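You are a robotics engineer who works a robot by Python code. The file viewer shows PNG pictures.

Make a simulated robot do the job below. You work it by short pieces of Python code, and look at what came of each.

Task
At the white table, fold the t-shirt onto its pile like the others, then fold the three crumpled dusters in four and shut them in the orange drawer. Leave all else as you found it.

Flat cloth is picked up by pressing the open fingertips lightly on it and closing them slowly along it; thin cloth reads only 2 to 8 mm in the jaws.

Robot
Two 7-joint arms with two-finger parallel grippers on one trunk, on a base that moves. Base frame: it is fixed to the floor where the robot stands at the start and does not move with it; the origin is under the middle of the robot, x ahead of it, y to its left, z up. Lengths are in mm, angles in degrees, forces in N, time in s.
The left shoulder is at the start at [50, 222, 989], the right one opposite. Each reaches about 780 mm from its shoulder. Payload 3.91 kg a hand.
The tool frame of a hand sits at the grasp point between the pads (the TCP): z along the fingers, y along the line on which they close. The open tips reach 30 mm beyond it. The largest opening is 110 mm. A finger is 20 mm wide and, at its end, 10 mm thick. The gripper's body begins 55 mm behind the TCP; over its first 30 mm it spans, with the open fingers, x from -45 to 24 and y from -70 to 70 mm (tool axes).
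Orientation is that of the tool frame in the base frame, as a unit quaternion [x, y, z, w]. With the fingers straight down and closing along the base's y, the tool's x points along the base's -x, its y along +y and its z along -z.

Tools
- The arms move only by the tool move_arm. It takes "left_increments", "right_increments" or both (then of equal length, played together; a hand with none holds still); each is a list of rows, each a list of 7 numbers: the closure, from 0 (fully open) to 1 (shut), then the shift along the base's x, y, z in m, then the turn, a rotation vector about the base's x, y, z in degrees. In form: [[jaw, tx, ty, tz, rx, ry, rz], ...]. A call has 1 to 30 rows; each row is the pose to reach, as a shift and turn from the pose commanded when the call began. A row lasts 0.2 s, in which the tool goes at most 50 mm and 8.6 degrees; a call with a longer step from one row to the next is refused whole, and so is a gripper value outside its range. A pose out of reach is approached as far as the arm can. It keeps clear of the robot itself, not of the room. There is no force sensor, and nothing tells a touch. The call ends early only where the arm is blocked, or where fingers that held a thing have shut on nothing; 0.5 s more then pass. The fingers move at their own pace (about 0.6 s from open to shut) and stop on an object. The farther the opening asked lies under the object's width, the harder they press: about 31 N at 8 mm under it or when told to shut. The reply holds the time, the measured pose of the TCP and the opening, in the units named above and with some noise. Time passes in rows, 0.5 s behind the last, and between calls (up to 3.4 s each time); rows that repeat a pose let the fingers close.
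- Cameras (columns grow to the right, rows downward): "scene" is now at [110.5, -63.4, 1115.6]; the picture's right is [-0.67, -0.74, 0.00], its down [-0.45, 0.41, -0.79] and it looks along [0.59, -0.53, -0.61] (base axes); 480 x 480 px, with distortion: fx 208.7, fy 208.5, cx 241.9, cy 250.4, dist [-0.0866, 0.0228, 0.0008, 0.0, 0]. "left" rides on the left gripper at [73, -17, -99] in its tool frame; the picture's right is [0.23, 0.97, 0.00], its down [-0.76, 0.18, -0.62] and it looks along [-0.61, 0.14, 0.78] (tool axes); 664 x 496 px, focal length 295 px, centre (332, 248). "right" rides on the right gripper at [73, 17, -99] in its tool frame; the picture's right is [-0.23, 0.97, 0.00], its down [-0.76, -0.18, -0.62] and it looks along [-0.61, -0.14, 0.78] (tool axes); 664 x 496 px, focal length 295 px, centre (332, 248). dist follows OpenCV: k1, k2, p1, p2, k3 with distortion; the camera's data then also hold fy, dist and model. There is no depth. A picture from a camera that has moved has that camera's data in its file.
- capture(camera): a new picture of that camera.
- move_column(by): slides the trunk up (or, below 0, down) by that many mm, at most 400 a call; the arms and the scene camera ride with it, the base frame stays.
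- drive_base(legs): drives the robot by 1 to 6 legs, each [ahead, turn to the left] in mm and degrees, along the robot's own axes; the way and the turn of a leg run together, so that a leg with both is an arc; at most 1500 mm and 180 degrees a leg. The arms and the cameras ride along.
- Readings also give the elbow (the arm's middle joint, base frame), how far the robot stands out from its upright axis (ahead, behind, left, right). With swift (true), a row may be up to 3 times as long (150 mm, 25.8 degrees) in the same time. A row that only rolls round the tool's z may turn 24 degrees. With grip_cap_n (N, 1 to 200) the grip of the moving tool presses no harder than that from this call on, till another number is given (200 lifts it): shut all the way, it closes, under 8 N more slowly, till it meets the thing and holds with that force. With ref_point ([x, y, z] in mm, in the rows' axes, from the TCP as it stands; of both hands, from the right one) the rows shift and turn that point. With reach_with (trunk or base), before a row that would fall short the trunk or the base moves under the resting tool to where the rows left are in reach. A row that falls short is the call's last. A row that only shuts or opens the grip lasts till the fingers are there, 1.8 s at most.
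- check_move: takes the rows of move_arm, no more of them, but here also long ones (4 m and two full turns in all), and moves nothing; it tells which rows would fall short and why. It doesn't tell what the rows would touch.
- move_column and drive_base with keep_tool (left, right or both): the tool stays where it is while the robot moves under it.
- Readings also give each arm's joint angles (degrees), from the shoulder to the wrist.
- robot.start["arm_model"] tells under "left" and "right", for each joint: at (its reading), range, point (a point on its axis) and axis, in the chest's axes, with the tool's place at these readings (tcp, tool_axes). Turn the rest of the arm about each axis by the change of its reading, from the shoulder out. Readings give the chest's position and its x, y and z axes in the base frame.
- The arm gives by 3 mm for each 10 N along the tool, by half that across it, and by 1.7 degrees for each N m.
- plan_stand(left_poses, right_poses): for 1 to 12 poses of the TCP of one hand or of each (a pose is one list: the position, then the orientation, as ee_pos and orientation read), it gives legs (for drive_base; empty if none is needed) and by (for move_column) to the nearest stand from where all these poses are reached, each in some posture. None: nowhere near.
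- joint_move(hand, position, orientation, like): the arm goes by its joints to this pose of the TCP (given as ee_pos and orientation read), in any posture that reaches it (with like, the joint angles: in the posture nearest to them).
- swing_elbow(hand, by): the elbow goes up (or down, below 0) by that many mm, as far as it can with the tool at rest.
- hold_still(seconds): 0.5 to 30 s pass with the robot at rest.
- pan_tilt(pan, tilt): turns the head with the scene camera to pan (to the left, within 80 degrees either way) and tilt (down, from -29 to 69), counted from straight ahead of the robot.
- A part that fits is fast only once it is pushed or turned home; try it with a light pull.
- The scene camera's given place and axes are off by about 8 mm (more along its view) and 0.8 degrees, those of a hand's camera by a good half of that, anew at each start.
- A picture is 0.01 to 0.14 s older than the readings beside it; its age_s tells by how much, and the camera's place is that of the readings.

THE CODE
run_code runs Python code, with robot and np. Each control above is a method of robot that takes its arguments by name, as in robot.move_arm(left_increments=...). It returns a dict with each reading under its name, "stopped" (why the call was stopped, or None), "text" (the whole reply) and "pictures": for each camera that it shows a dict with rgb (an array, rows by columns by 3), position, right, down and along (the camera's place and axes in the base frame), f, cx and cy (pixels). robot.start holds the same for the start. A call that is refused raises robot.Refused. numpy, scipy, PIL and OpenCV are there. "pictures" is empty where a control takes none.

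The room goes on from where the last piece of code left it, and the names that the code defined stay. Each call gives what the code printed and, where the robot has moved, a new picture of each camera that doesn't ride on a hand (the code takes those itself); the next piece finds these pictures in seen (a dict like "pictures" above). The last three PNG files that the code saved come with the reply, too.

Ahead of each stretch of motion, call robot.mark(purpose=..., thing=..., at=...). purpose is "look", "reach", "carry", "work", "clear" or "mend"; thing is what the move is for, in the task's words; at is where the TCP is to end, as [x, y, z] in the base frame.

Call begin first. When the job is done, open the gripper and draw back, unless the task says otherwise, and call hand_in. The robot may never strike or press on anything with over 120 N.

Request:
begin()

```text
The code runs in /workdir/runs/start0.
time_s: 0.0
left_ee_pos: [335.1, -66.7, 809.5]
left_orientation: [-0.001, 1.0, 0.001, 0.0]
left_width: 110.0
left_joint angles: [85.2, 3.3, -83.6, 100.3, 86.4, -97.0, 96.5]
left_elbow: [347.0, 220.0, 966.0]
right_ee_pos: [284.9, -429.8, 874.4]
right_orientation: [-0.001, 1.0, -0.001, -0.001]
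right_width: 110.0
right_joint angles: [-59.1, 80.7, 78.3, 121.2, 95.7, -108.8, 23.3]
right_elbow: [27.0, -519.0, 970.0]
trunk travel left (down, up): [-231.0, 252.0]
robot x, y, heading: [-2.8, 5.1, -0.2]
stands out: [400.0, 290.0, 290.0, 580.0]
chest position: [-0.0, 0.0, 988.7]
chest axes: [[1.0, 0.0, 0.0], [0.0, 1.0, 0.0], [0.0, 0.0, 1.0]]
head pan, tilt: [-42.0, 37.7]
at 0 s; pictures: scene
```

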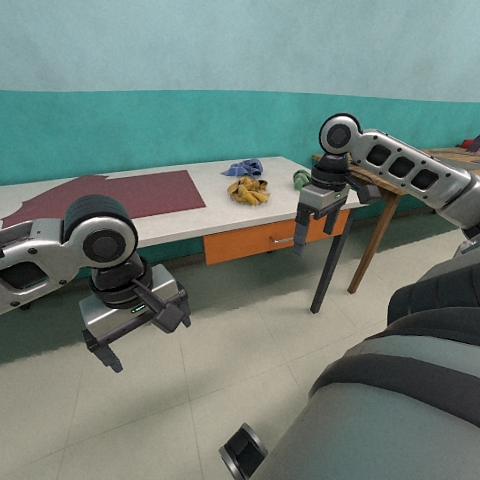

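```python
import json
s=robot.start
for k,v in s.items():
    if k not in('pictures',): print(k, ':', v)
print({k:{kk:vv for kk,vv in p.items() if kk!='rgb'} for k,p in s['pictures'].items()})
print([a for a in dir(robot) if not a.startswith('_')])
from PIL import Image
for c in ['left','right','scene']:
    r=robot.capture(camera=c)
    p=r['pictures'][c]
    im=Image.fromarray(p['rgb'])
    if c=='scene': im=im.resize((1200,1200),Image.LANCZOS)
    im.save(f'{c}.png')
    print({kk:vv for kk,vv in p.items() if kk!='rgb'})
```

```text
stopped : None
text : time_s: 0.0
left_ee_pos: [335.1, -66.7, 809.5]
left_orientation: [-0.001, 1.0, 0.001, 0.0]
left_width: 110.0
left_joint angles: [85.2, 3.3, -83.6, 100.3, 86.4, -97.0, 96.5]
left_elbow: [347.0, 220.0, 966.0]
right_ee_pos: [284.9, -429.8, 874.4]
right_orientation: [-0.001, 1.0, -0.001, -0.001]
right_width: 110.0
right_joint angles: [-59.1, 80.7, 78.3, 121.2, 95.7, -108.8, 23.3]
right_elbow: [27.0, -519.0, 970.0]
trunk travel left (down, up): [-231.0, 252.0]
robot x, y, heading: [-2.8, 5.1, -0.2]
stands out: [400.0, 290.0, 290.0, 580.0]
chest position: [-0.0, 0.0, 988.7]
chest axes: [[1.0, 0.0, 0.0], [0.0, 1.0, 0.0], [0.0, 0.0, 1.0]]
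head pan, tilt: [-42.0, 37.7]
time_s : 0.0
left_ee_pos : [335.1, -66.7, 809.5]
left_orientation : [-0.001, 1.0, 0.001, 0.0]
left_width : 110.0
left_joint angles : [85.2, 3.3, -83.6, 100.3, 86.4, -97.0, 96.5]
left_elbow : [347.0, 220.0, 966.0]
right_ee_pos : [284.9, -429.8, 874.4]
right_orientation : [-0.001, 1.0, -0.001, -0.001]
right_width : 110.0
right_joint angles : [-59.1, 80.7, 78.3, 121.2, 95.7, -108.8, 23.3]
right_elbow : [27.0, -519.0, 970.0]
trunk travel left (down, up) : [-231.0, 252.0]
robot x, y, heading : [-2.8, 5.1, -0.2]
stands out : [400.0, 290.0, 290.0, 580.0]
chest position : [-0.0, 0.0, 988.7]
chest axes : [[1.0, 0.0, 0.0], [0.0, 1.0, 0.0], [0.0, 0.0, 1.0]]
head pan, tilt : [-42.0, 37.7]
arm_model : {'left': {'at': [85.22, 3.31, -83.55, 100.26, 86.37, -96.96, 96.54], 'range': [[-66.0, 170.0], [-23.0, 147.0], [-147.0, 147.0], [2.0, 144.0], [-164.0, 164.0], [-115.0, 115.0], [-172.0, 172.0]], 'point': [[50.0, 157.8, 0.0], [50.0, 222.2, 0.0], [138.8, 227.4, -7.4], [347.4, 219.6, -22.6], [356.9, 126.3, -12.8], [335.0, -66.9, 10.8], [335.0, -66.9, -44.2]], 'axis': [[0.0, -1.0, 0.0], [0.0833, 0.0, 0.9965], [-0.9949, -0.0577, 0.0832], [-0.0763, -0.1121, -0.9908], [0.1118, 0.9864, -0.1203], [-0.9936, 0.1126, -0.0001], [-0.0003, -0.001, 1.0]], 'slides': [False, False, False, False, False, False, False], 'tcp': [335.1, -66.7, -179.2], 'tool_axes': [[-1.0, -0.0012, -0.0003], [-0.0012, 1.0, 0.001], [0.0003, 0.001, -1.0]]}, 'right': {'at': [-59.06, 80.68, 78.34, 121.23, 95.74, -108.76, 23.26], 'range': [[-66.0, 170.0], [-23.0, 147.0], [-147.0, 147.0], [2.0, 144.0], [-164.0, 164.0], [-115.0, 115.0], [-172.0, 172.0]], 'point': [[50.0, -157.8, 0.0], [50.0, -222.2, 0.0], [37.6, -310.3, -7.4], [27.3, -519.1, -18.3], [114.8, -502.9, 13.1], [285.1, -429.3, 75.7], [285.0, -429.4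, 20.7]], 'axis': [[0.0, -1.0, 0.0], [-0.5141, 0.0, 0.8577], [-0.1389, -0.9868, -0.0833], [-0.3325, -0.0327, 0.9425], [0.8696, 0.376, 0.3199], [0.3963, -0.9181, 0.0018], [-0.0009, -0.0024, -1.0]], 'slides': [False, False, False, False, False, False, False], 'tcp': [284.9, -429.8, -114.3], 'tool_axes': [[-1.0, -0.0016, 0.0009], [-0.0016, 1.0, -0.0024], [-0.0009, -0.0024, -1.0]]}}
{'scene': {'position': array([ 110.5,  -63.4, 1115.6]), 'right': array([-0.6691, -0.7432,  0.    ]), 'down': array([-0.454 ,  0.4087, -0.7917]), 'along': array([ 0.5884, -0.5297, -0.6109]), 'f': 208.7, 'cx': 241.9, 'cy': 250.4, 'fy': 208.5, 'dist': array([-0.0866,  0.0228,  0.0008,  0.    ,  0.    ]), 'model': 'radial', 'age_s': 0.075}, 'right': {'position': array([ 211.6, -412.5,  972.8]), 'right': array([ 0.2268,  0.974 , -0.0026]), 'down': array([ 0.7631, -0.176 ,  0.6218]), 'along': array([ 0.6051, -0.143 , -0.7832]), 'f': 295.1, 'cx': 332.0, 'cy': 248.0, 'age_s': 0.074}, 'left': {'position': array([262.1, -84.2, 908.1]), 'right': array([-0.2276,  0.9738,  0.0014]), 'down': array([0.7622, 0.1772, 0.6227]), 'along': array([ 0.606 ,  0.1428, -0.7825]), 'f': 295.1, 'cx': 332.0, 'cy': 248.0, 'age_s': 0.103}}
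['Refused', 'start']
{'position': array([262.1, -84.2, 908.1]), 'right': array([-0.2276,  0.9738,  0.0014]), 'down': array([0.7622, 0.1772, 0.6227]), 'along': array([ 0.606 ,  0.1428, -0.7825]), 'f': 295.1, 'cx': 332.0, 'cy': 248.0, 'age_s': 0.103}
{'position': array([ 211.6, -412.5,  972.8]), 'right': array([ 0.2268,  0.974 , -0.0026]), 'down': array([ 0.7631, -0.176 ,  0.6218]), 'along': array([ 0.6051, -0.143 , -0.7832]), 'f': 295.1, 'cx': 332.0, 'cy': 248.0, 'age_s': 0.074}
{'position': array([ 110.5,  -63.4, 1115.6]), 'right': array([-0.6691, -0.7432,  0.    ]), 'down': array([-0.454 ,  0.4087, -0.7917]), 'along': array([ 0.5884, -0.5297, -0.6109]), 'f': 208.7, 'cx': 241.9, 'cy': 250.4, 'fy': 208.5, 'dist': array([-0.0866,  0.0228,  0.0008,  0.    ,  0.    ]), 'model': 'radial', 'age_s': 0.075}
at 0 s; pictures: left.png, right.png, scene.png
```

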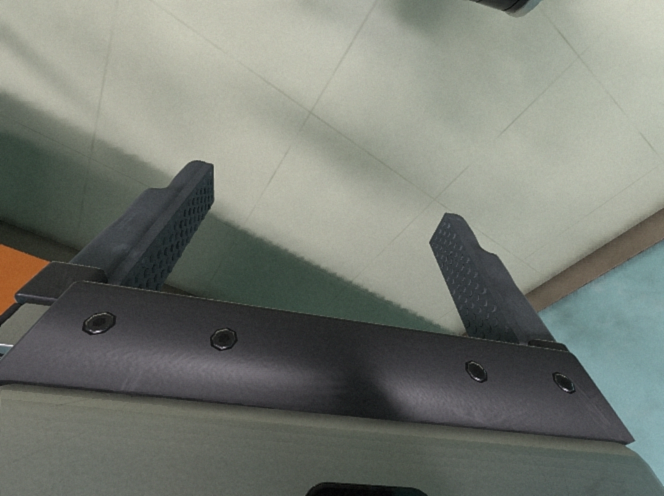

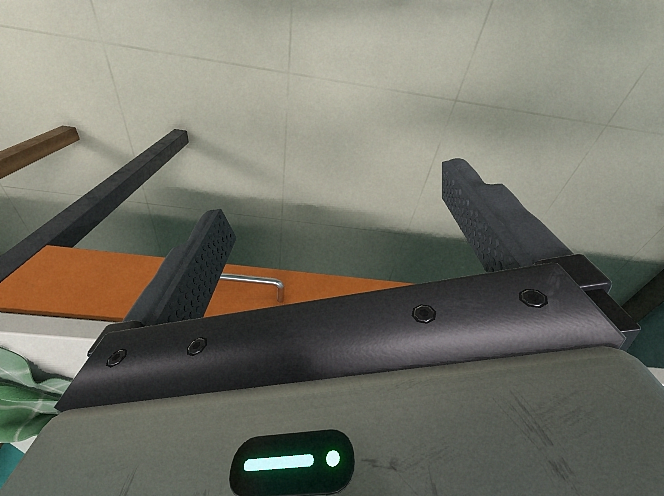

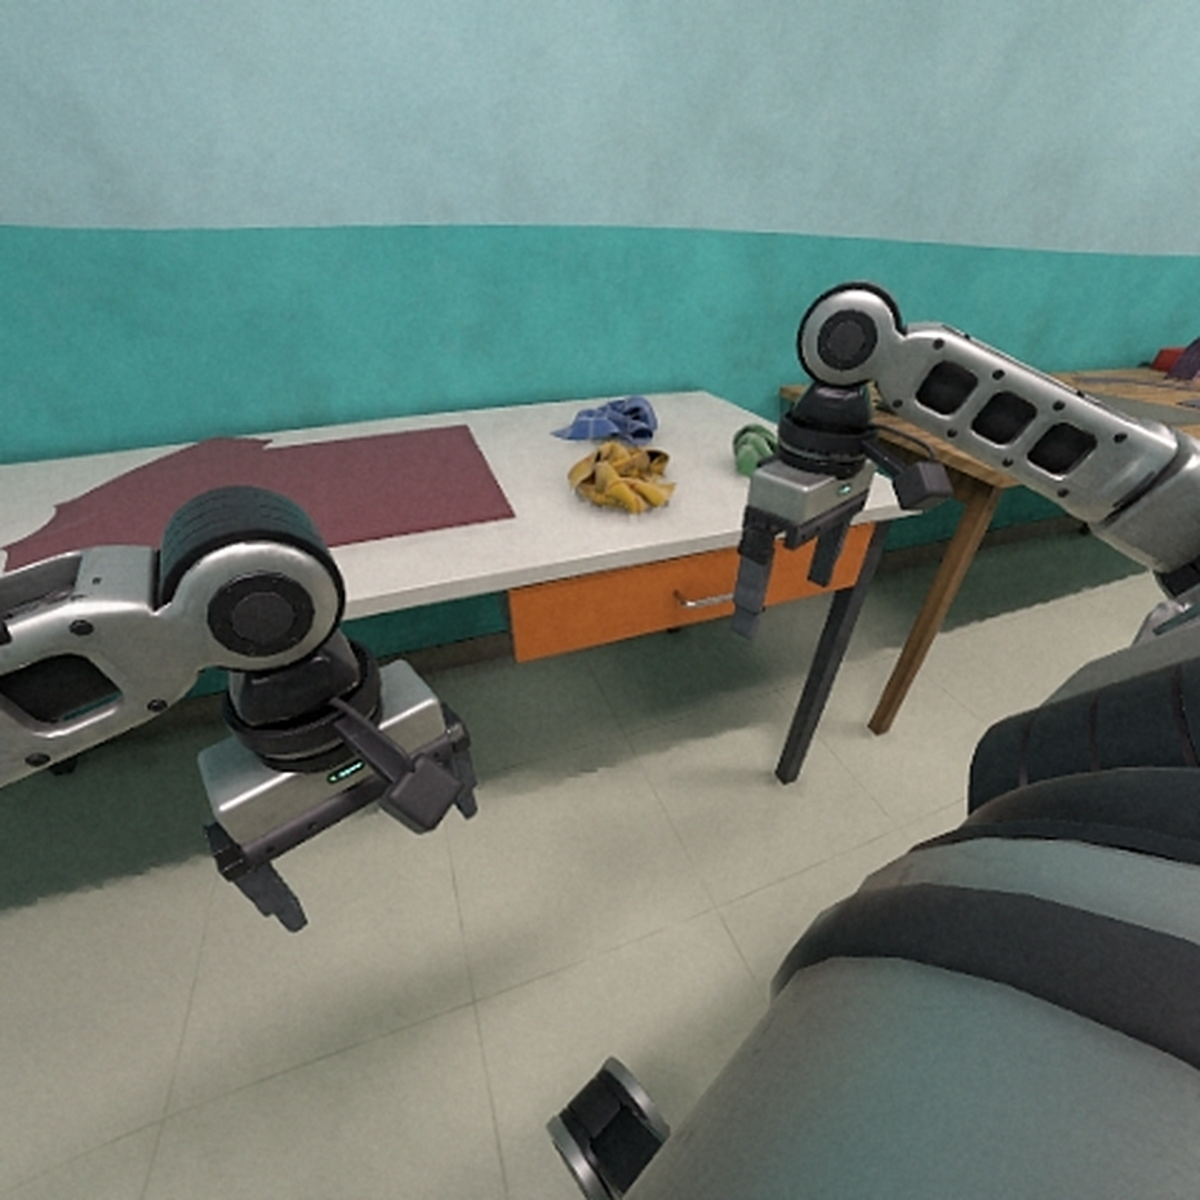

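```python
import cv2, numpy as np
from PIL import Image, ImageDraw
from scipy.spatial.transform import Rotation as Rot
np.set_printoptions(precision=1, suppress=True, linewidth=160)
def ray(p,u,v):
    u=np.atleast_1d(np.array(u,float)); v=np.atleast_1d(np.array(v,float))
    if 'dist' in p:
        K=np.array([[p['f'],0,p['cx']],[0,p.get('fy',p['f']),p['cy']],[0,0,1]])
        pts=cv2.undistortPointsIter(np.stack([u,v],-1).reshape(-1,1,2),K,np.array(p['dist'],float),None,None,(3,50,1e-8)).reshape(-1,2)
        x,y=pts[:,0],pts[:,1]
    else:
        x=(u-p['cx'])/p['f']; y=(v-p['cy'])/p['f']
    d=x[:,None]*np.array(p['right'])+y[:,None]*np.array(p['down'])+np.array(p['along'])
    return d
def onz(p,u,v,z):
    d=ray(p,u,v); o=np.array(p['position'])
    t=(z-o[2])/d[:,2]
    r=o+t[:,None]*d
    return r[0] if len(r)==1 else r
def proj(p,P):
    P=np.atleast_2d(np.array(P,float))-np.array(p['position'])
    x=P@np.array(p['right']); y=P@np.array(p['down']); z=P@np.array(p['along'])
    x=x/z;y=y/z
    if 'dist' in p:
        k1,k2,p1,p2,k3=p['dist']; r2=x*x+y*y
        c=1+k1*r2+k2*r2*r2+k3*r2**3
        x,y=x*c+2*p1*x*y+p2*(r2+2*x*x), y*c+p1*(r2+2*y*y)+2*p2*x*y
    out=np.stack([p['f']*x+p['cx'],p.get('fy',p['f'])*y+p['cy']],-1)
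    out[z<=0]=-1e4
    return out
def tri(obs):
    A=np.zeros((3,3));b=np.zeros(3)
    for p,u,v in obs:
        d=ray(p,u,v)[0]; d/=np.linalg.norm(d); M=np.eye(3)-np.outer(d,d)
        A+=M;b+=M@np.array(p['position'])
    X=np.linalg.solve(A,b)
    return X,[proj(p,X)[0]-np.array([u,v]) for p,u,v in obs]
def crop(p,box,name,s=4,grid=20):
    x0,y0,x1,y1=box
    im=Image.fromarray(p['rgb'][y0:y1,x0:x1]).resize((int((x1-x0)*s),int((y1-y0)*s)),Image.BICUBIC)
    d=ImageDraw.Draw(im)
    if grid:
        for x in range((x0//grid+1)*grid,x1,grid):
            X=(x-x0+.5)*s; d.line([X,0,X,8],fill='yellow'); d.text((X+2,8),str(x),fill='yellow')
        for y in range((y0//grid+1)*grid,y1,grid):
            Y=(y-y0+.5)*s; d.line([0,Y,8,Y],fill='yellow'); d.text((10,Y-5),str(y),fill='yellow')
    im.save(name)
def cap(c,n=1):
    ps=[robot.capture(camera=c)['pictures'][c] for i in range(n)]
    p=dict(ps[-1])
    if n>1: p['rgb']=np.mean([q['rgb'].astype(float) for q in ps],0).round().astype(np.uint8)
    return p
P0=cap('scene'); PR0=cap('right'); PL0=cap('left')
robot.mark(purpose='look',thing='t-shirt and its pile',at=[335,-67,810])
r=robot.pan_tilt(pan=5,tilt=30)
print(r['text'])
P1=cap('scene')
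crop(P1,(0,0,480,480),'scene.png',2.5)
```

```text
time_s: 1.6
left_ee_pos: [335.0, -66.7, 809.5]
left_orientation: [-0.001, 1.0, 0.001, 0.0]
left_width: 110.0
left_joint angles: [85.2, 3.3, -83.6, 100.3, 86.4, -97.0, 96.5]
left_elbow: [347.0, 220.0, 966.0]
right_ee_pos: [284.9, -429.8, 874.4]
right_orientation: [-0.001, 1.0, -0.001, -0.001]
right_width: 110.0
right_joint angles: [-59.1, 80.7, 78.3, 121.2, 95.7, -108.8, 23.3]
right_elbow: [27.0, -519.0, 970.0]
trunk travel left (down, up): [-231.0, 252.0]
robot x, y, heading: [-2.8, 5.1, -0.2]
stands out: [400.0, 290.0, 290.0, 580.0]
chest position: [-0.0, 0.0, 988.7]
chest axes: [[1.0, 0.0, 0.0], [0.0, 1.0, 0.0], [0.0, 0.0, 1.0]]
head pan, tilt: [5.1, 30.0]
at 2 s; pictures: scene, scene.png
```

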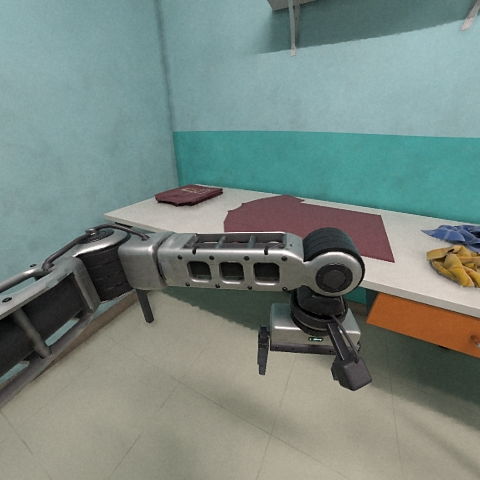

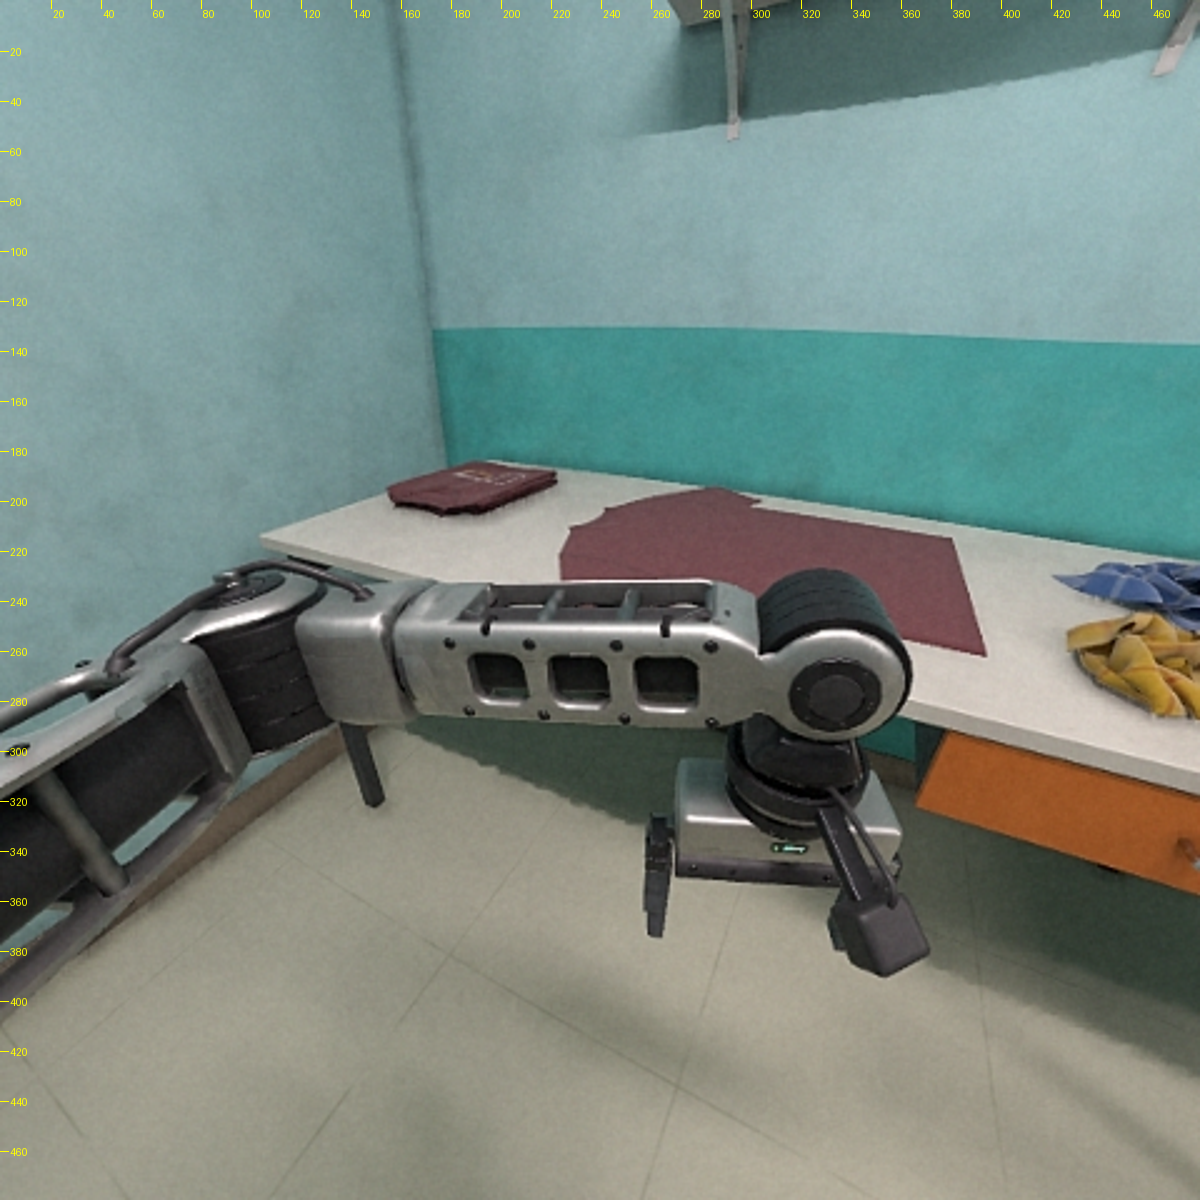

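```python
crop(P0,(180,130,400,330),'a.png',5,10)
crop(PR0,(0,100,330,460),'b.png',3,20)
crop(P1,(90,160,330,330),'c.png',5,10)
print(onz(P0,315,312,0), onz(PR0,182,133,0), onz(P1,149,321,0))
```

```text
[ 391.1 -946.4    0. ] [ 394.4 -953.4    0. ] [1055.5  736.9    0. ]
at 2 s; pictures: a.png, b.png, c.png
```

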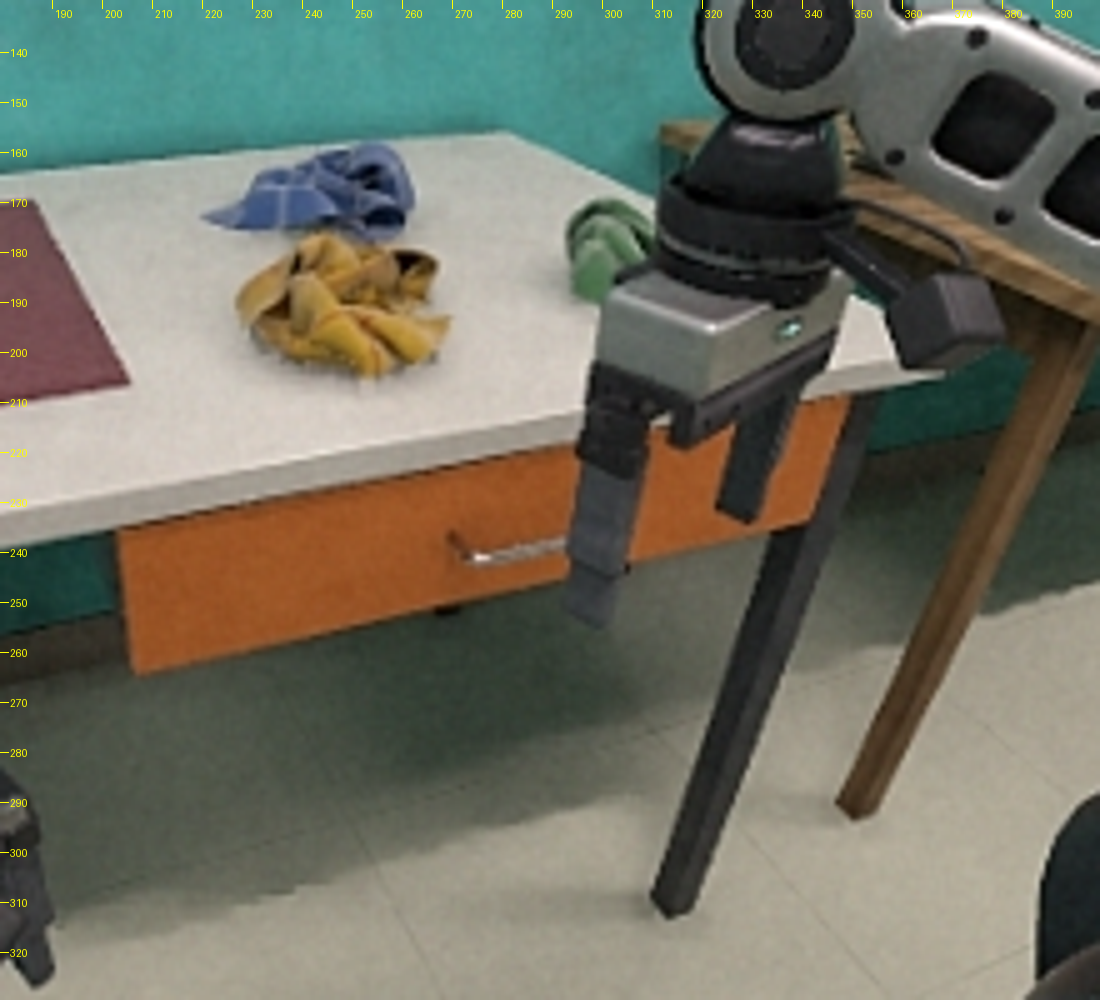

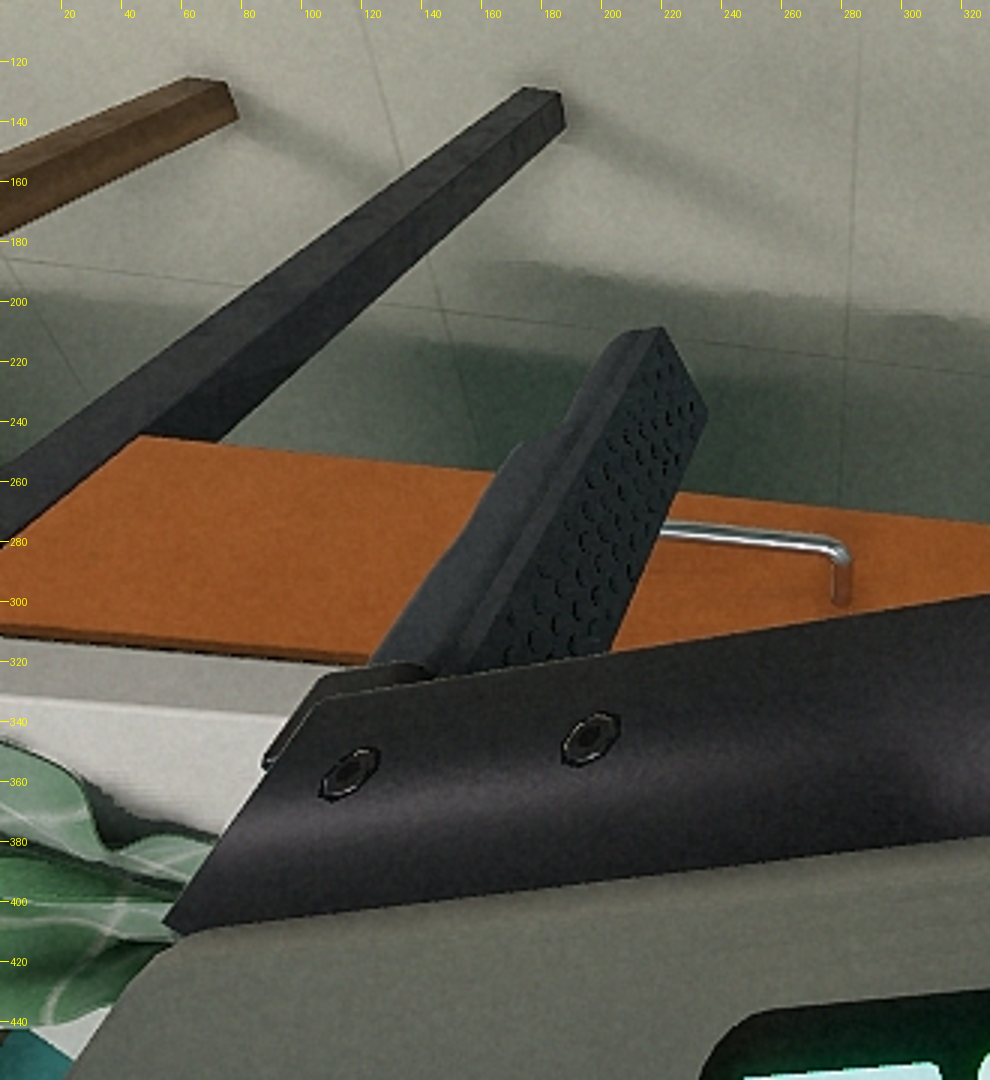

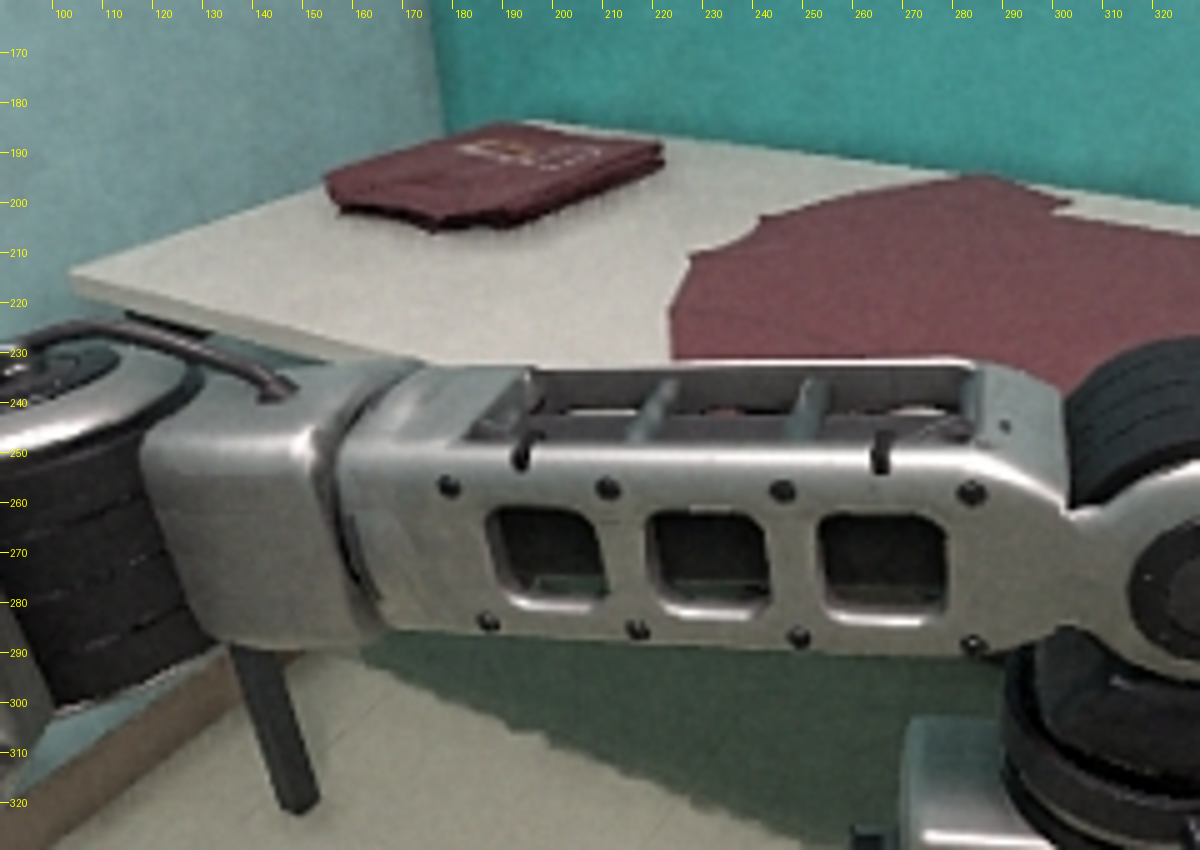

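```python
print(tri([(P0,341,233.5),(PR0,46,244.3)]))
print(tri([(P0,270,237),(PR0,279.5,300)]))
print(tri([(P0,273.5,241),(PR0,279.5,283)]))
for z in [720,740,760,780]:
    print(z,'front top edge P0',onz(P0,[180,296,350],[231.5,211,203],z).tolist())
    print('  PR0',onz(PR0,[0,90],[331.5,337.5],z).round().tolist())
    print('  P1',onz(P1,[104,170,365,479],[213.5,230,281,310],z).round().tolist())
    print('  back', onz(P1,[194,479],[183.5,224],z).round().tolist(), onz(P0,281,156,z).round())
```

```text
(array([ 374.1, -876. ,  635.9]), [array([0.4, 0.2]), array([1.1, 1. ])])
(array([ 507.4, -558.9,  691.1]), [array([0.2, 0.6]), array([0. , 1.5])])
(array([ 479.9, -549. ,  689.6]), [array([0.6, 1.2]), array([0.3, 3.5])])
720 front top edge P0 [[720.3404752234579, -316.7145678046738, 720.0], [540.6218766049722, -753.4430542053345, 720.0], [424.97753118886095, -1012.1944508476098, 720.0]]
  PR0 [[448.0, -952.0, 720.0], [489.0, -837.0, 720.0]]
  P1 [[1214.0, 934.0, 720.0], [1010.0, 432.0, 720.0], [685.0, -339.0, 720.0], [575.0, -613.0, 720.0]]
  back [[2025.0, 615.0, 720.0], [1261.0, -1227.0, 720.0]] [ 1195. -1456.   720.]
740 front top edge P0 [[689.5093086297543, -303.9079668034264, 740.0], [518.8765845622536, -718.5571566216472, 740.0], [409.07876823694687, -964.2270873062746, 740.0]]
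  PR0 [[430.0, -909.0, 740.0], [467.0, -804.0, 740.0]]
  P1 [[1162.0, 889.0, 740.0], [967.0, 411.0, 740.0], [658.0, -322.0, 740.0], [553.0, -582.0, 740.0]]
  back [[1933.0, 585.0, 740.0], [1206.0, -1166.0, 740.0]] [ 1140. -1386.   740.]
760 front top edge P0 [[658.6781420360506, -291.101365802179, 760.0], [497.1312925195351, -683.6712590379599, 760.0], [393.18000528503273, -916.2597237649394, 760.0]]
  PR0 [[411.0, -866.0, 760.0], [445.0, -770.0, 760.0]]
  P1 [[1109.0, 843.0, 760.0], [924.0, 390.0, 760.0], [631.0, -305.0, 760.0], [532.0, -552.0, 760.0]]
  back [[1841.0, 556.0, 760.0], [1151.0, -1106.0, 760.0]] [ 1085. -1315.   760.]
780 front top edge P0 [[627.846975442347, -278.29476480093155, 780.0], [475.3860004768166, -648.7853614542727, 780.0], [377.28124233311866, -868.2923602236043, 780.0]]
  PR0 [[392.0, -824.0, 780.0], [423.0, -736.0, 780.0]]
  P1 [[1056.0, 798.0, 780.0], [882.0, 369.0, 780.0], [605.0, -288.0, 780.0], [511.0, -521.0, 780.0]]
  back [[1748.0, 526.0, 780.0], [1096.0, -1045.0, 780.0]] [ 1030. -1245.   780.]
at 2 s; pictures: none, as the robot has not moved
```

```python
TH=np.radians(-22.5); ZT=775.
def T2B(a,b,z=0): return np.array([a*np.cos(TH)-b*np.sin(TH), a*np.sin(TH)+b*np.cos(TH), z+0*a])
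def B2T(P):
    P=np.array(P,float); return np.stack([P[...,0]*np.cos(TH)+P[...,1]*np.sin(TH), -P[...,0]*np.sin(TH)+P[...,1]*np.cos(TH), P[...,2]],-1)
def ortho(p,a0,a1,b0,b1,s=1.0,z=None,name=None,grid=50,marks=(),gain=1.0):
    # picture: up = +a, left = +b
    z=ZT if z is None else z
    A=a1-(np.arange(int((a1-a0)*s))+.5)/s; B=b1-(np.arange(int((b1-b0)*s))+.5)/s
    BB,AA=np.meshgrid(B,A)
    W=T2B(AA.ravel(),BB.ravel(),z).T
    uv=proj(p,W).astype(np.float32).reshape(*AA.shape,2)
    # mask far off-axis
    Pc=W-np.array(p['position']); zz=Pc@np.array(p['along']); cosang=zz/np.linalg.norm(Pc,axis=1)
    uv[(cosang<0.45).reshape(AA.shape)]=-1e3
    img=cv2.remap(p['rgb'],uv[...,0],uv[...,1],cv2.INTER_CUBIC)
    if name:
        im=Image.fromarray(np.clip(img*gain,0,255).astype(np.uint8)); d=ImageDraw.Draw(im,'RGBA')
        if grid:
            for a in range(int(np.ceil(a0/grid))*grid,int(a1),grid):
                Y=(a1-a)*s; d.line([0,Y,im.width,Y],fill=(255,255,0,45)); d.text((2,Y-11),str(a),fill=(255,0,0,255))
            for b in range(int(np.ceil(b0/grid))*grid,int(b1),grid):
                X=(b1-b)*s; d.line([X,0,X,im.height],fill=(255,255,0,45)); d.text((X+2,2),str(b),fill=(255,0,0,255))
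        for m in marks:
            X=(b1-m[1])*s;Y=(a1-m[0])*s; d.ellipse([X-3,Y-3,X+3,Y+3],outline=(0,255,255,255))
        im.save(name)
    return img
ortho(P0,550,1550,-800,1300,0.7,name='a.png',grid=100)
ortho(P1,550,1550,-800,1300,0.7,name='b.png',grid=100);
```

```text
at 2 s; pictures: a.png, b.png
```

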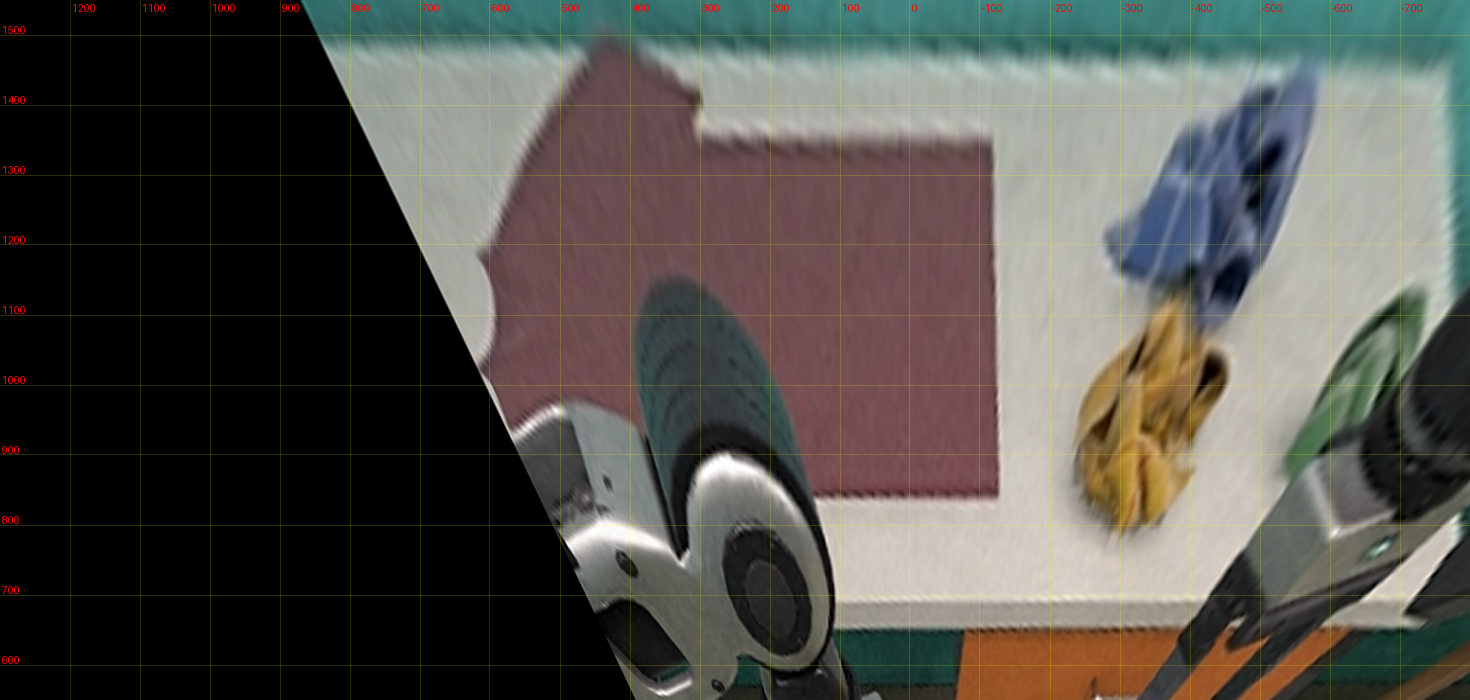

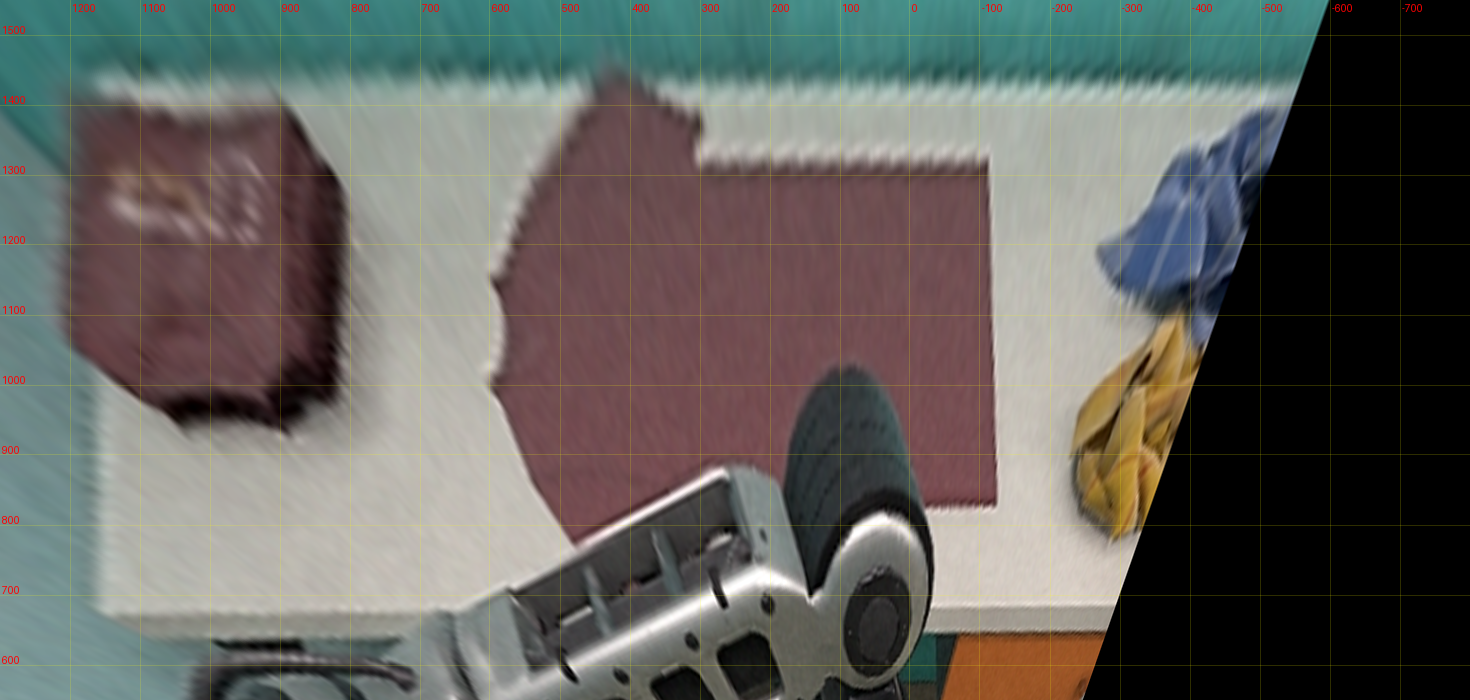

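```python
robot.mark(purpose='look',thing='room between the robot and the white table',at=[335,-67,810])
r=robot.pan_tilt(pan=0,tilt=69)
P2=cap('scene')
print({kk:vv for kk,vv in P2.items() if kk!='rgb'})
crop(P2,(0,0,480,480),'scene.png',2.5)
def quat(yaw=0,pitch=0,roll=0):
    # table-frame: fingers down; yaw about z; pitch>0 leans fingers forward
    R=Rot.from_euler('z',np.degrees(TH),degrees=True)*Rot.from_euler('y',-pitch,degrees=True)*Rot.from_euler('x',roll,degrees=True)*Rot.from_euler('z',yaw,degrees=True)*Rot.from_quat([0,1,0,0])
    return R.as_quat()
for a in [1000,1100,1200,1300,1400]:
  for pit in [0,45]:
    try:
        q=robot.plan_stand(left_poses=[list(T2B(a,450.,800))+list(quat(0,pit))],right_poses=[list(T2B(a,-50.,800))+list(quat(0,pit))])
        print(a,pit,q['text'])
    except Exception as e: print(a,pit,e)
```

```text
{'position': array([  99.7,    0.1, 1072.6]), 'right': array([ 0., -1.,  0.]), 'down': array([-0.9, -0. , -0.4]), 'along': array([ 0.4,  0. , -0.9]), 'f': 208.7, 'cx': 241.9, 'cy': 250.4, 'fy': 208.5, 'dist': array([-0.1,  0. ,  0. ,  0. ,  0. ]), 'model': 'radial', 'age_s': 0.081}
1000 0 legs: [[0.0, -7.1], [604.7, 0.0], [0.0, 7.1]]
by: -100.0
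1000 45 legs: [[525.0, 0.0]]
by: 0.0
1100 0 legs: [[0.0, -7.1], [604.7, 0.0], [0.0, -7.9]]
by: -100.0
1100 45 legs: [[525.0, 0.0], [0.0, -15.0]]
by: 0.0
1200 0 legs: None
by: None
1200 45 legs: [[0.0, -7.1], [604.7, 0.0], [0.0, -7.9]]
by: -100.0
1300 0 legs: None
by: None
1300 45 legs: None
by: None
1400 0 legs: None
by: None
1400 45 legs: None
by: None
at 3 s; pictures: scene, scene.png
```

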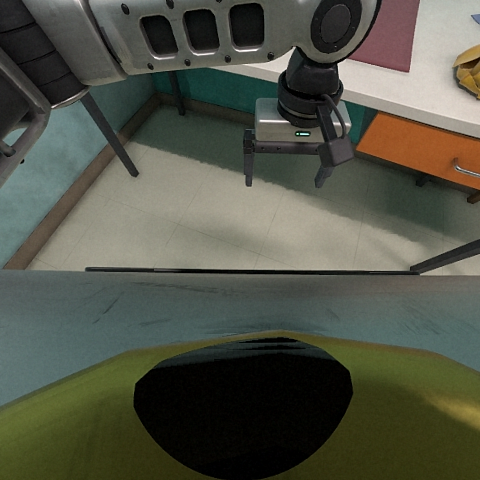

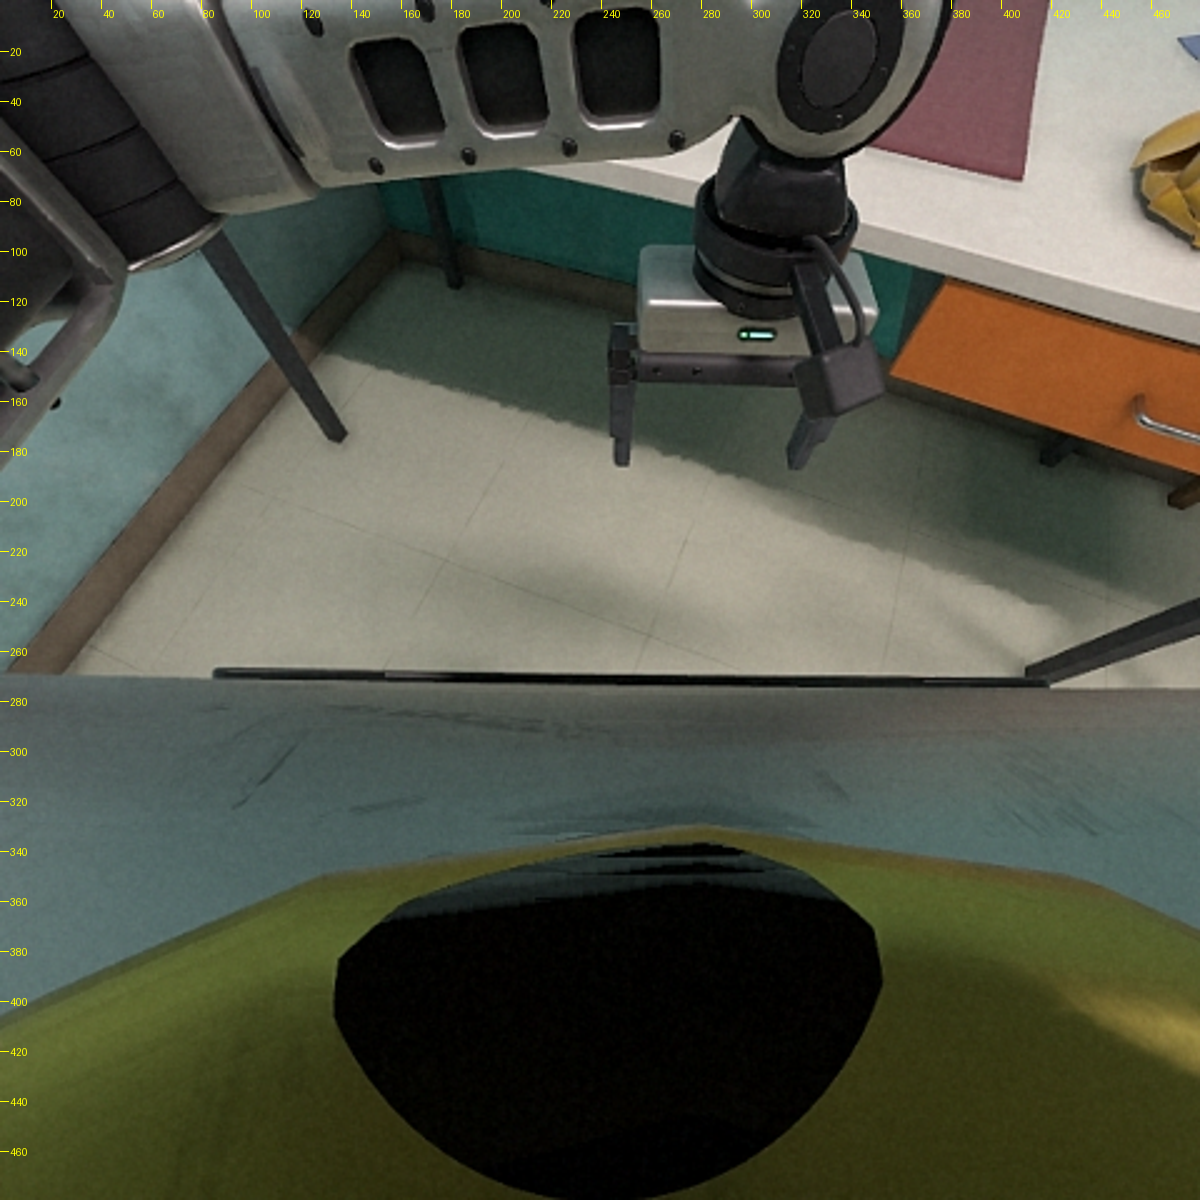

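```python
np.set_printoptions(precision=2, suppress=True, linewidth=160)
AM=robot.start['arm_model']
def fk(h,q):
    m=AM[h]; R=np.eye(3); t=np.zeros(3); pts=[]
    for i in range(7):
        ax=np.array(m['axis'][i]); ax=ax/np.linalg.norm(ax); p=np.array(m['point'][i])
        pts.append(R@p+t)
        Ri=Rot.from_rotvec(ax*np.radians(q[i]-m['at'][i])).as_matrix()
        t=R@(p-Ri@p)+t; R=R@Ri
    return R@np.array(m['tcp'])+t, R@np.array(m['tool_axes']).T, pts
print(fk('left',AM['left']['at'])[0], fk('left',[0,0,0,0,0,0,0]))
print(fk('right',[0,0,0,0,0,0,0]))
def stand_from_legs(legs,x=0,y=0,h=0):
    h=np.radians(h)
    for d,t in legs:
        t=np.radians(t)
        if abs(t)<1e-9: x+=d*np.cos(h); y+=d*np.sin(h)
        else:
            x+=d/t*(np.sin(h+t)-np.sin(h)); y-=d/t*(np.cos(h+t)-np.cos(h))
        h+=t
    return x,y,np.degrees(h)
for b in [-400,-200,0,100,200,300,400,500,700,900]:
    for a in [1150,1200,1250]:
        q=robot.plan_stand(left_poses=[list(T2B(a,b+200.,800))+list(quat(0,35))],right_poses=[list(T2B(a,b-200.,800))+list(quat(0,35))])
        if q['legs'] is not None:
            x,y,h=stand_from_legs(q['legs']); print(a,b,B2T([x,y,0])[:2],round(h+22.5,1),q['by'])
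```

```text
[ 335.1  -66.7 -179.2] (array([  50.15,  222.32, -775.62]), array([[-1.,  0., -0.],
       [ 0.,  1.,  0.],
       [ 0.,  0., -1.]]), [array([ 50. , 157.8,   0. ]), array([ 50. , 222.2,   0. ]), array([ 50.03, 222.25, -89.26]), array([  70.  ,  222.23, -297.6 ]), array([  50.02,  222.21, -389.75]), array([  50.06,  222.23, -585.62]), array([  50.11,  222.23, -640.62])])
(array([  49.96, -222.29, -775.69]), array([[-1.,  0.,  0.],
       [ 0.,  1., -0.],
       [-0., -0., -1.]]), [array([  50. , -157.8,    0. ]), array([  50. , -222.2,    0. ]), array([  49.97, -222.22,  -89.28]), array([  69.95, -222.21, -297.66]), array([  50.  , -222.18, -389.89]), array([  49.96, -222.23, -585.69]), array([  49.93, -222.19, -640.69])])
1150 -400 [ 507.03 -439.2 ] 7.5 -100.0
1150 -200 [571.16  -6.98] -7.5 -100.0
1200 -200 [571.16  -6.98] -7.5 -100.0
1150 0 [571.16  -6.98] -7.5 -100.0
1200 0 [571.16  -6.98] -7.5 -100.0
1250 0 [571.16  -6.98] -7.5 -100.0
1150 100 [582.99 160.58] 7.5 -100.0
1200 100 [582.99 160.58] 7.5 -100.0
1250 100 [582.99 160.58] 7.5 -100.0
1150 200 [582.99 160.58] 7.5 -100.0
1200 200 [582.99 160.58] 7.5 -100.0
1250 200 [582.99 160.58] 7.5 -100.0
1150 300 [582.99 160.58] 7.5 -100.0
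1200 300 [582.99 160.58] 7.5 -100.0
1250 300 [582.99 160.58] 7.5 -100.0
1150 400 [566.44 396.63] 7.5 -100.0
1200 400 [566.44 396.63] 7.5 -100.0
1150 500 [566.44 396.63] 7.5 -100.0
1200 500 [566.44 396.63] 7.5 -100.0
1150 700 [549.   633.78] 7.5 -100.0
1200 700 [549.   633.78] 7.5 -100.0
1150 900 [520.23 703.05] 7.5 0.0
at 3 s; pictures: scene
```

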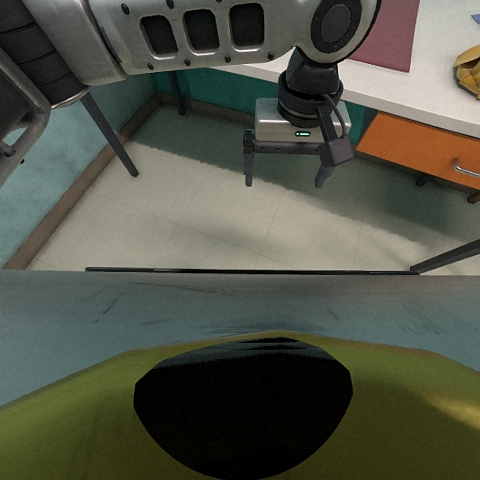

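```python
from scipy.spatial.transform import Slerp
from scipy.optimize import least_squares
from scipy.interpolate import PchipInterpolator
ST={'r':robot.start}; CMD={}; JAW={'left':0.,'right':0.}; LOG=[]
def upd(r,sync=True):
    ST['r']=r
    if sync:
        for h in('left','right'):
            CMD[h]=(np.array(r[h+'_ee_pos'],float),Rot.from_quat(r[h+'_orientation']))
    return r
upd(robot.start)
RT=lambda: Rot.from_euler('z',TH)
RD=Rot.from_quat([0,1,0,0])
def ori(yaw=0,pitch=0,roll=0):
    "table frame. pitch>0: fingers lean to +a; roll>0: fingers lean to +b; yaw about the hand's own vertical"
    return RT()*Rot.from_euler('y',-pitch,degrees=True)*Rot.from_euler('x',roll,degrees=True)*Rot.from_euler('z',yaw,degrees=True)*RD
def W(p): return T2B(float(p[0]),float(p[1]),float(p[2]))
def jw(mm): return float(np.clip(1-mm/110,0,1))
def show(r=None):
    r=r or ST['r']
    for h in('left','right'):
        R=RT().inv()*Rot.from_quat(r[h+'_orientation'])
        print(h,'T',B2T(r[h+'_ee_pos']).round(1),'err',(B2T(r[h+'_ee_pos'])-B2T(CMD[h][0])).round(1),'z',R.apply([0,0,1]).round(2),'y',R.apply([0,1,0]).round(2),'w',r[h+'_width'],'q',np.round(r[h+'_joint angles']).astype(int).tolist(),'elb',B2T(r[h+'_elbow']).round())
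    ax=np.array(r['chest axes'])[0]
    print('chest',B2T(r['chest position']).round(1),'hd',round(np.degrees(np.arctan2(ax[1],ax[0])-TH),1),'t',r['time_s'],'stopped',r['stopped'])
def path(h,wps,start=None):
    "wps: list of (pos_table, Rot or None, opening_mm or None). returns fn(s in 0..len) -> pos,Rot,jaw"
    p0,R0=start or CMD[h]
    Ps=[p0];Rs=[R0];Js=[JAW[h]]
    for w in wps:
        Ps.append(Ps[-1] if w[0] is None else W(w[0])); Rs.append(Rs[-1] if len(w)<2 or w[1] is None else w[1]); Js.append(Js[-1] if len(w)<3 or w[2] is None else jw(w[2]))
    return np.array(Ps),Rs,np.array(Js)
def plan(L=None,R=None,v=40,w=7.5,ease=True,nmin=1,js=0.3):
    hs={h:path(h,x) for h,x in(('left',L),('right',R)) if x is not None}
    n=len(next(iter(hs.values()))[0])
    vs=np.broadcast_to(np.array(v,float),(n-1,))
    dur=np.zeros(n-1)
    for h,(Ps,Rs,Js) in hs.items():
        assert len(Ps)==n
        for i in range(n-1):
            dur[i]=max(dur[i],np.linalg.norm(Ps[i+1]-Ps[i])/vs[i],np.degrees((Rs[i+1]*Rs[i].inv()).magnitude())/w,abs(Js[i+1]-Js[i])/js,1e-3)
    T=np.r_[0,np.cumsum(dur)]
    N=max(nmin,int(np.ceil(T[-1]+(1 if ease and T[-1]>2 else 0))))
    while True:
        if ease and N>=4:
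            wt=np.ones(N); wt[0]=wt[-1]=0.5
        else: wt=np.ones(N)
        ts=np.minimum(np.cumsum(wt)/wt.sum()*T[-1],T[-1])
        out={};ok=True
        for h,(Ps,Rs,Js) in hs.items():
            if n>2:
                sl=np.diff(Ps,axis=0)/dur[:,None]
                P=0.6*PchipInterpolator(T,Ps)(ts)+0.4*np.stack([np.interp(ts,T,Ps[:,k]) for k in range(3)],-1)
            else: P=np.stack([np.interp(ts,T,Ps[:,k]) for k in range(3)],-1)
            RR=Slerp(T,Rot.concatenate(Rs))(ts); J=np.interp(ts,T,Js)
            if np.linalg.norm(np.diff(np.vstack([Ps[:1],P]),axis=0),axis=1).max()>49: ok=False
            RA=Rot.concatenate([Rs[0]]+[RR[i] for i in range(N)])
            if np.degrees((RA[1:]*RA[:-1].inv()).magnitude()).max()>8.4: ok=False
            out[h]=(P,RR,J)
        if ok: return out
        N+=1
def rows_of(out,i0,i1,base):
    kw={}
    for h,(P,RR,J) in out.items():
        p0,R0=base[h]
        kw[h+'_increments']=[[float(J[i])]+[float(x) for x in (P[i]-p0)/1000]+[float(x) for x in (RR[i]*R0.inv()).as_rotvec(degrees=True)] for i in range(i0,i1)]
    return kw
def check(L=None,R=None,**k):
    out=plan(L,R,**k); N=len(next(iter(out.values()))[0])
    idx=np.unique(np.linspace(0,N-1,min(N,30)).round().astype(int))
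    o2={h:(P[idx],RR[idx],J[idx]) for h,(P,RR,J) in out.items()}
    r=robot.check_move(**rows_of(o2,0,len(idx),CMD)); print(N,'rows;',r['text']); return r
def run(out,quiet=False,**kw):
    N=len(next(iter(out.values()))[0])
    nch=int(np.ceil(N/30)); bs=np.linspace(0,N,nch+1).round().astype(int)
    for i0,i1 in zip(bs[:-1],bs[1:]):
        r=robot.move_arm(**rows_of(out,i0,i1,CMD),**kw)
        upd(r,False)
        for h,(P,RR,J) in out.items(): CMD[h]=(P[i1-1].copy(),RR[int(i1-1)]); JAW[h]=float(J[i1-1])
        bad=r['stopped'] is not None or any(np.linalg.norm(np.array(r[h+'_ee_pos'])-CMD[h][0])>12 for h in out)
        if bad:
            print('!!',r['text']); show(r); upd(r); raise RuntimeError('move fell short')
    if not quiet: show(r)
    return r
def go(L=None,R=None,v=40,w=7.5,ease=True,nmin=1,js=0.3,quiet=False,**kw):
    return run(plan(L,R,v,w,ease,nmin,js),quiet,**kw)
def mark(purpose,thing,at): robot.mark(purpose=purpose,thing=thing,at=[float(x) for x in W(at)])
def pose():
    r=ST['r']; ax=np.array(r['chest axes'])[0]; c=np.array(r['chest position'])
    return c[0],c[1],np.degrees(np.arctan2(ax[1],ax[0]))
def arcs_to(a,b,hd=0):
    x0,y0,h0=pose(); tgt=W([a,b,0]); H=np.degrees(TH)+hd
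    def f(u):
        x,y,h=stand_from_legs([[u[0],u[1]],[u[0],H-h0-u[1]]],x0,y0,h0); return [x-tgt[0],y-tgt[1]]
    fw=(tgt[0]-x0)*np.cos(np.radians(h0))+(tgt[1]-y0)*np.sin(np.radians(h0))
    s=least_squares(f,[fw/2,0.1]); u=s.x
    return [[float(u[0]),float(u[1])],[float(u[0]),float(H-h0-u[1])]]
legs=arcs_to(430,200); print(legs)
robot.mark(purpose='reach',thing='t-shirt',at=[335,-67,1055])
upd(robot.move_column(by=245)); show()
# ready pose in the robot's present axes
Lp=B2T([300,330,1040]); Rp=B2T([300,-380,1040])
RL=Rot.from_euler('z',45,degrees=True)*RD; RR_=Rot.from_euler('z',45,degrees=True)*RD
check([(Lp,RL,70)],[(Rp,RR_,70)])
```

```text
[[240.91802672465843, 16.049430557412215], [240.91802672465843, -38.549430557412215]]
left T [ 334.8   66.5 1053.7] err [0. 0. 0.] z [-0.  0. -1.] y [-0.38  0.92  0.  ] w 110.0 q [86, 3, -84, 100, 87, -97, 97] elb [ 237.  336. 1210.]
right T [ 427.7 -288.  1118.9] err [0. 0. 0.] z [ 0. -0. -1.] y [-0.38  0.92 -0.  ] w 110.0 q [-61, 81, 80, 121, 96, -109, 23] elb [ 224. -469. 1215.]
chest [   0.1    0.  1231.5] hd 22.5 t 6.6 stopped None
11 rows; every row is in reach
at 7 s; pictures: scene
```

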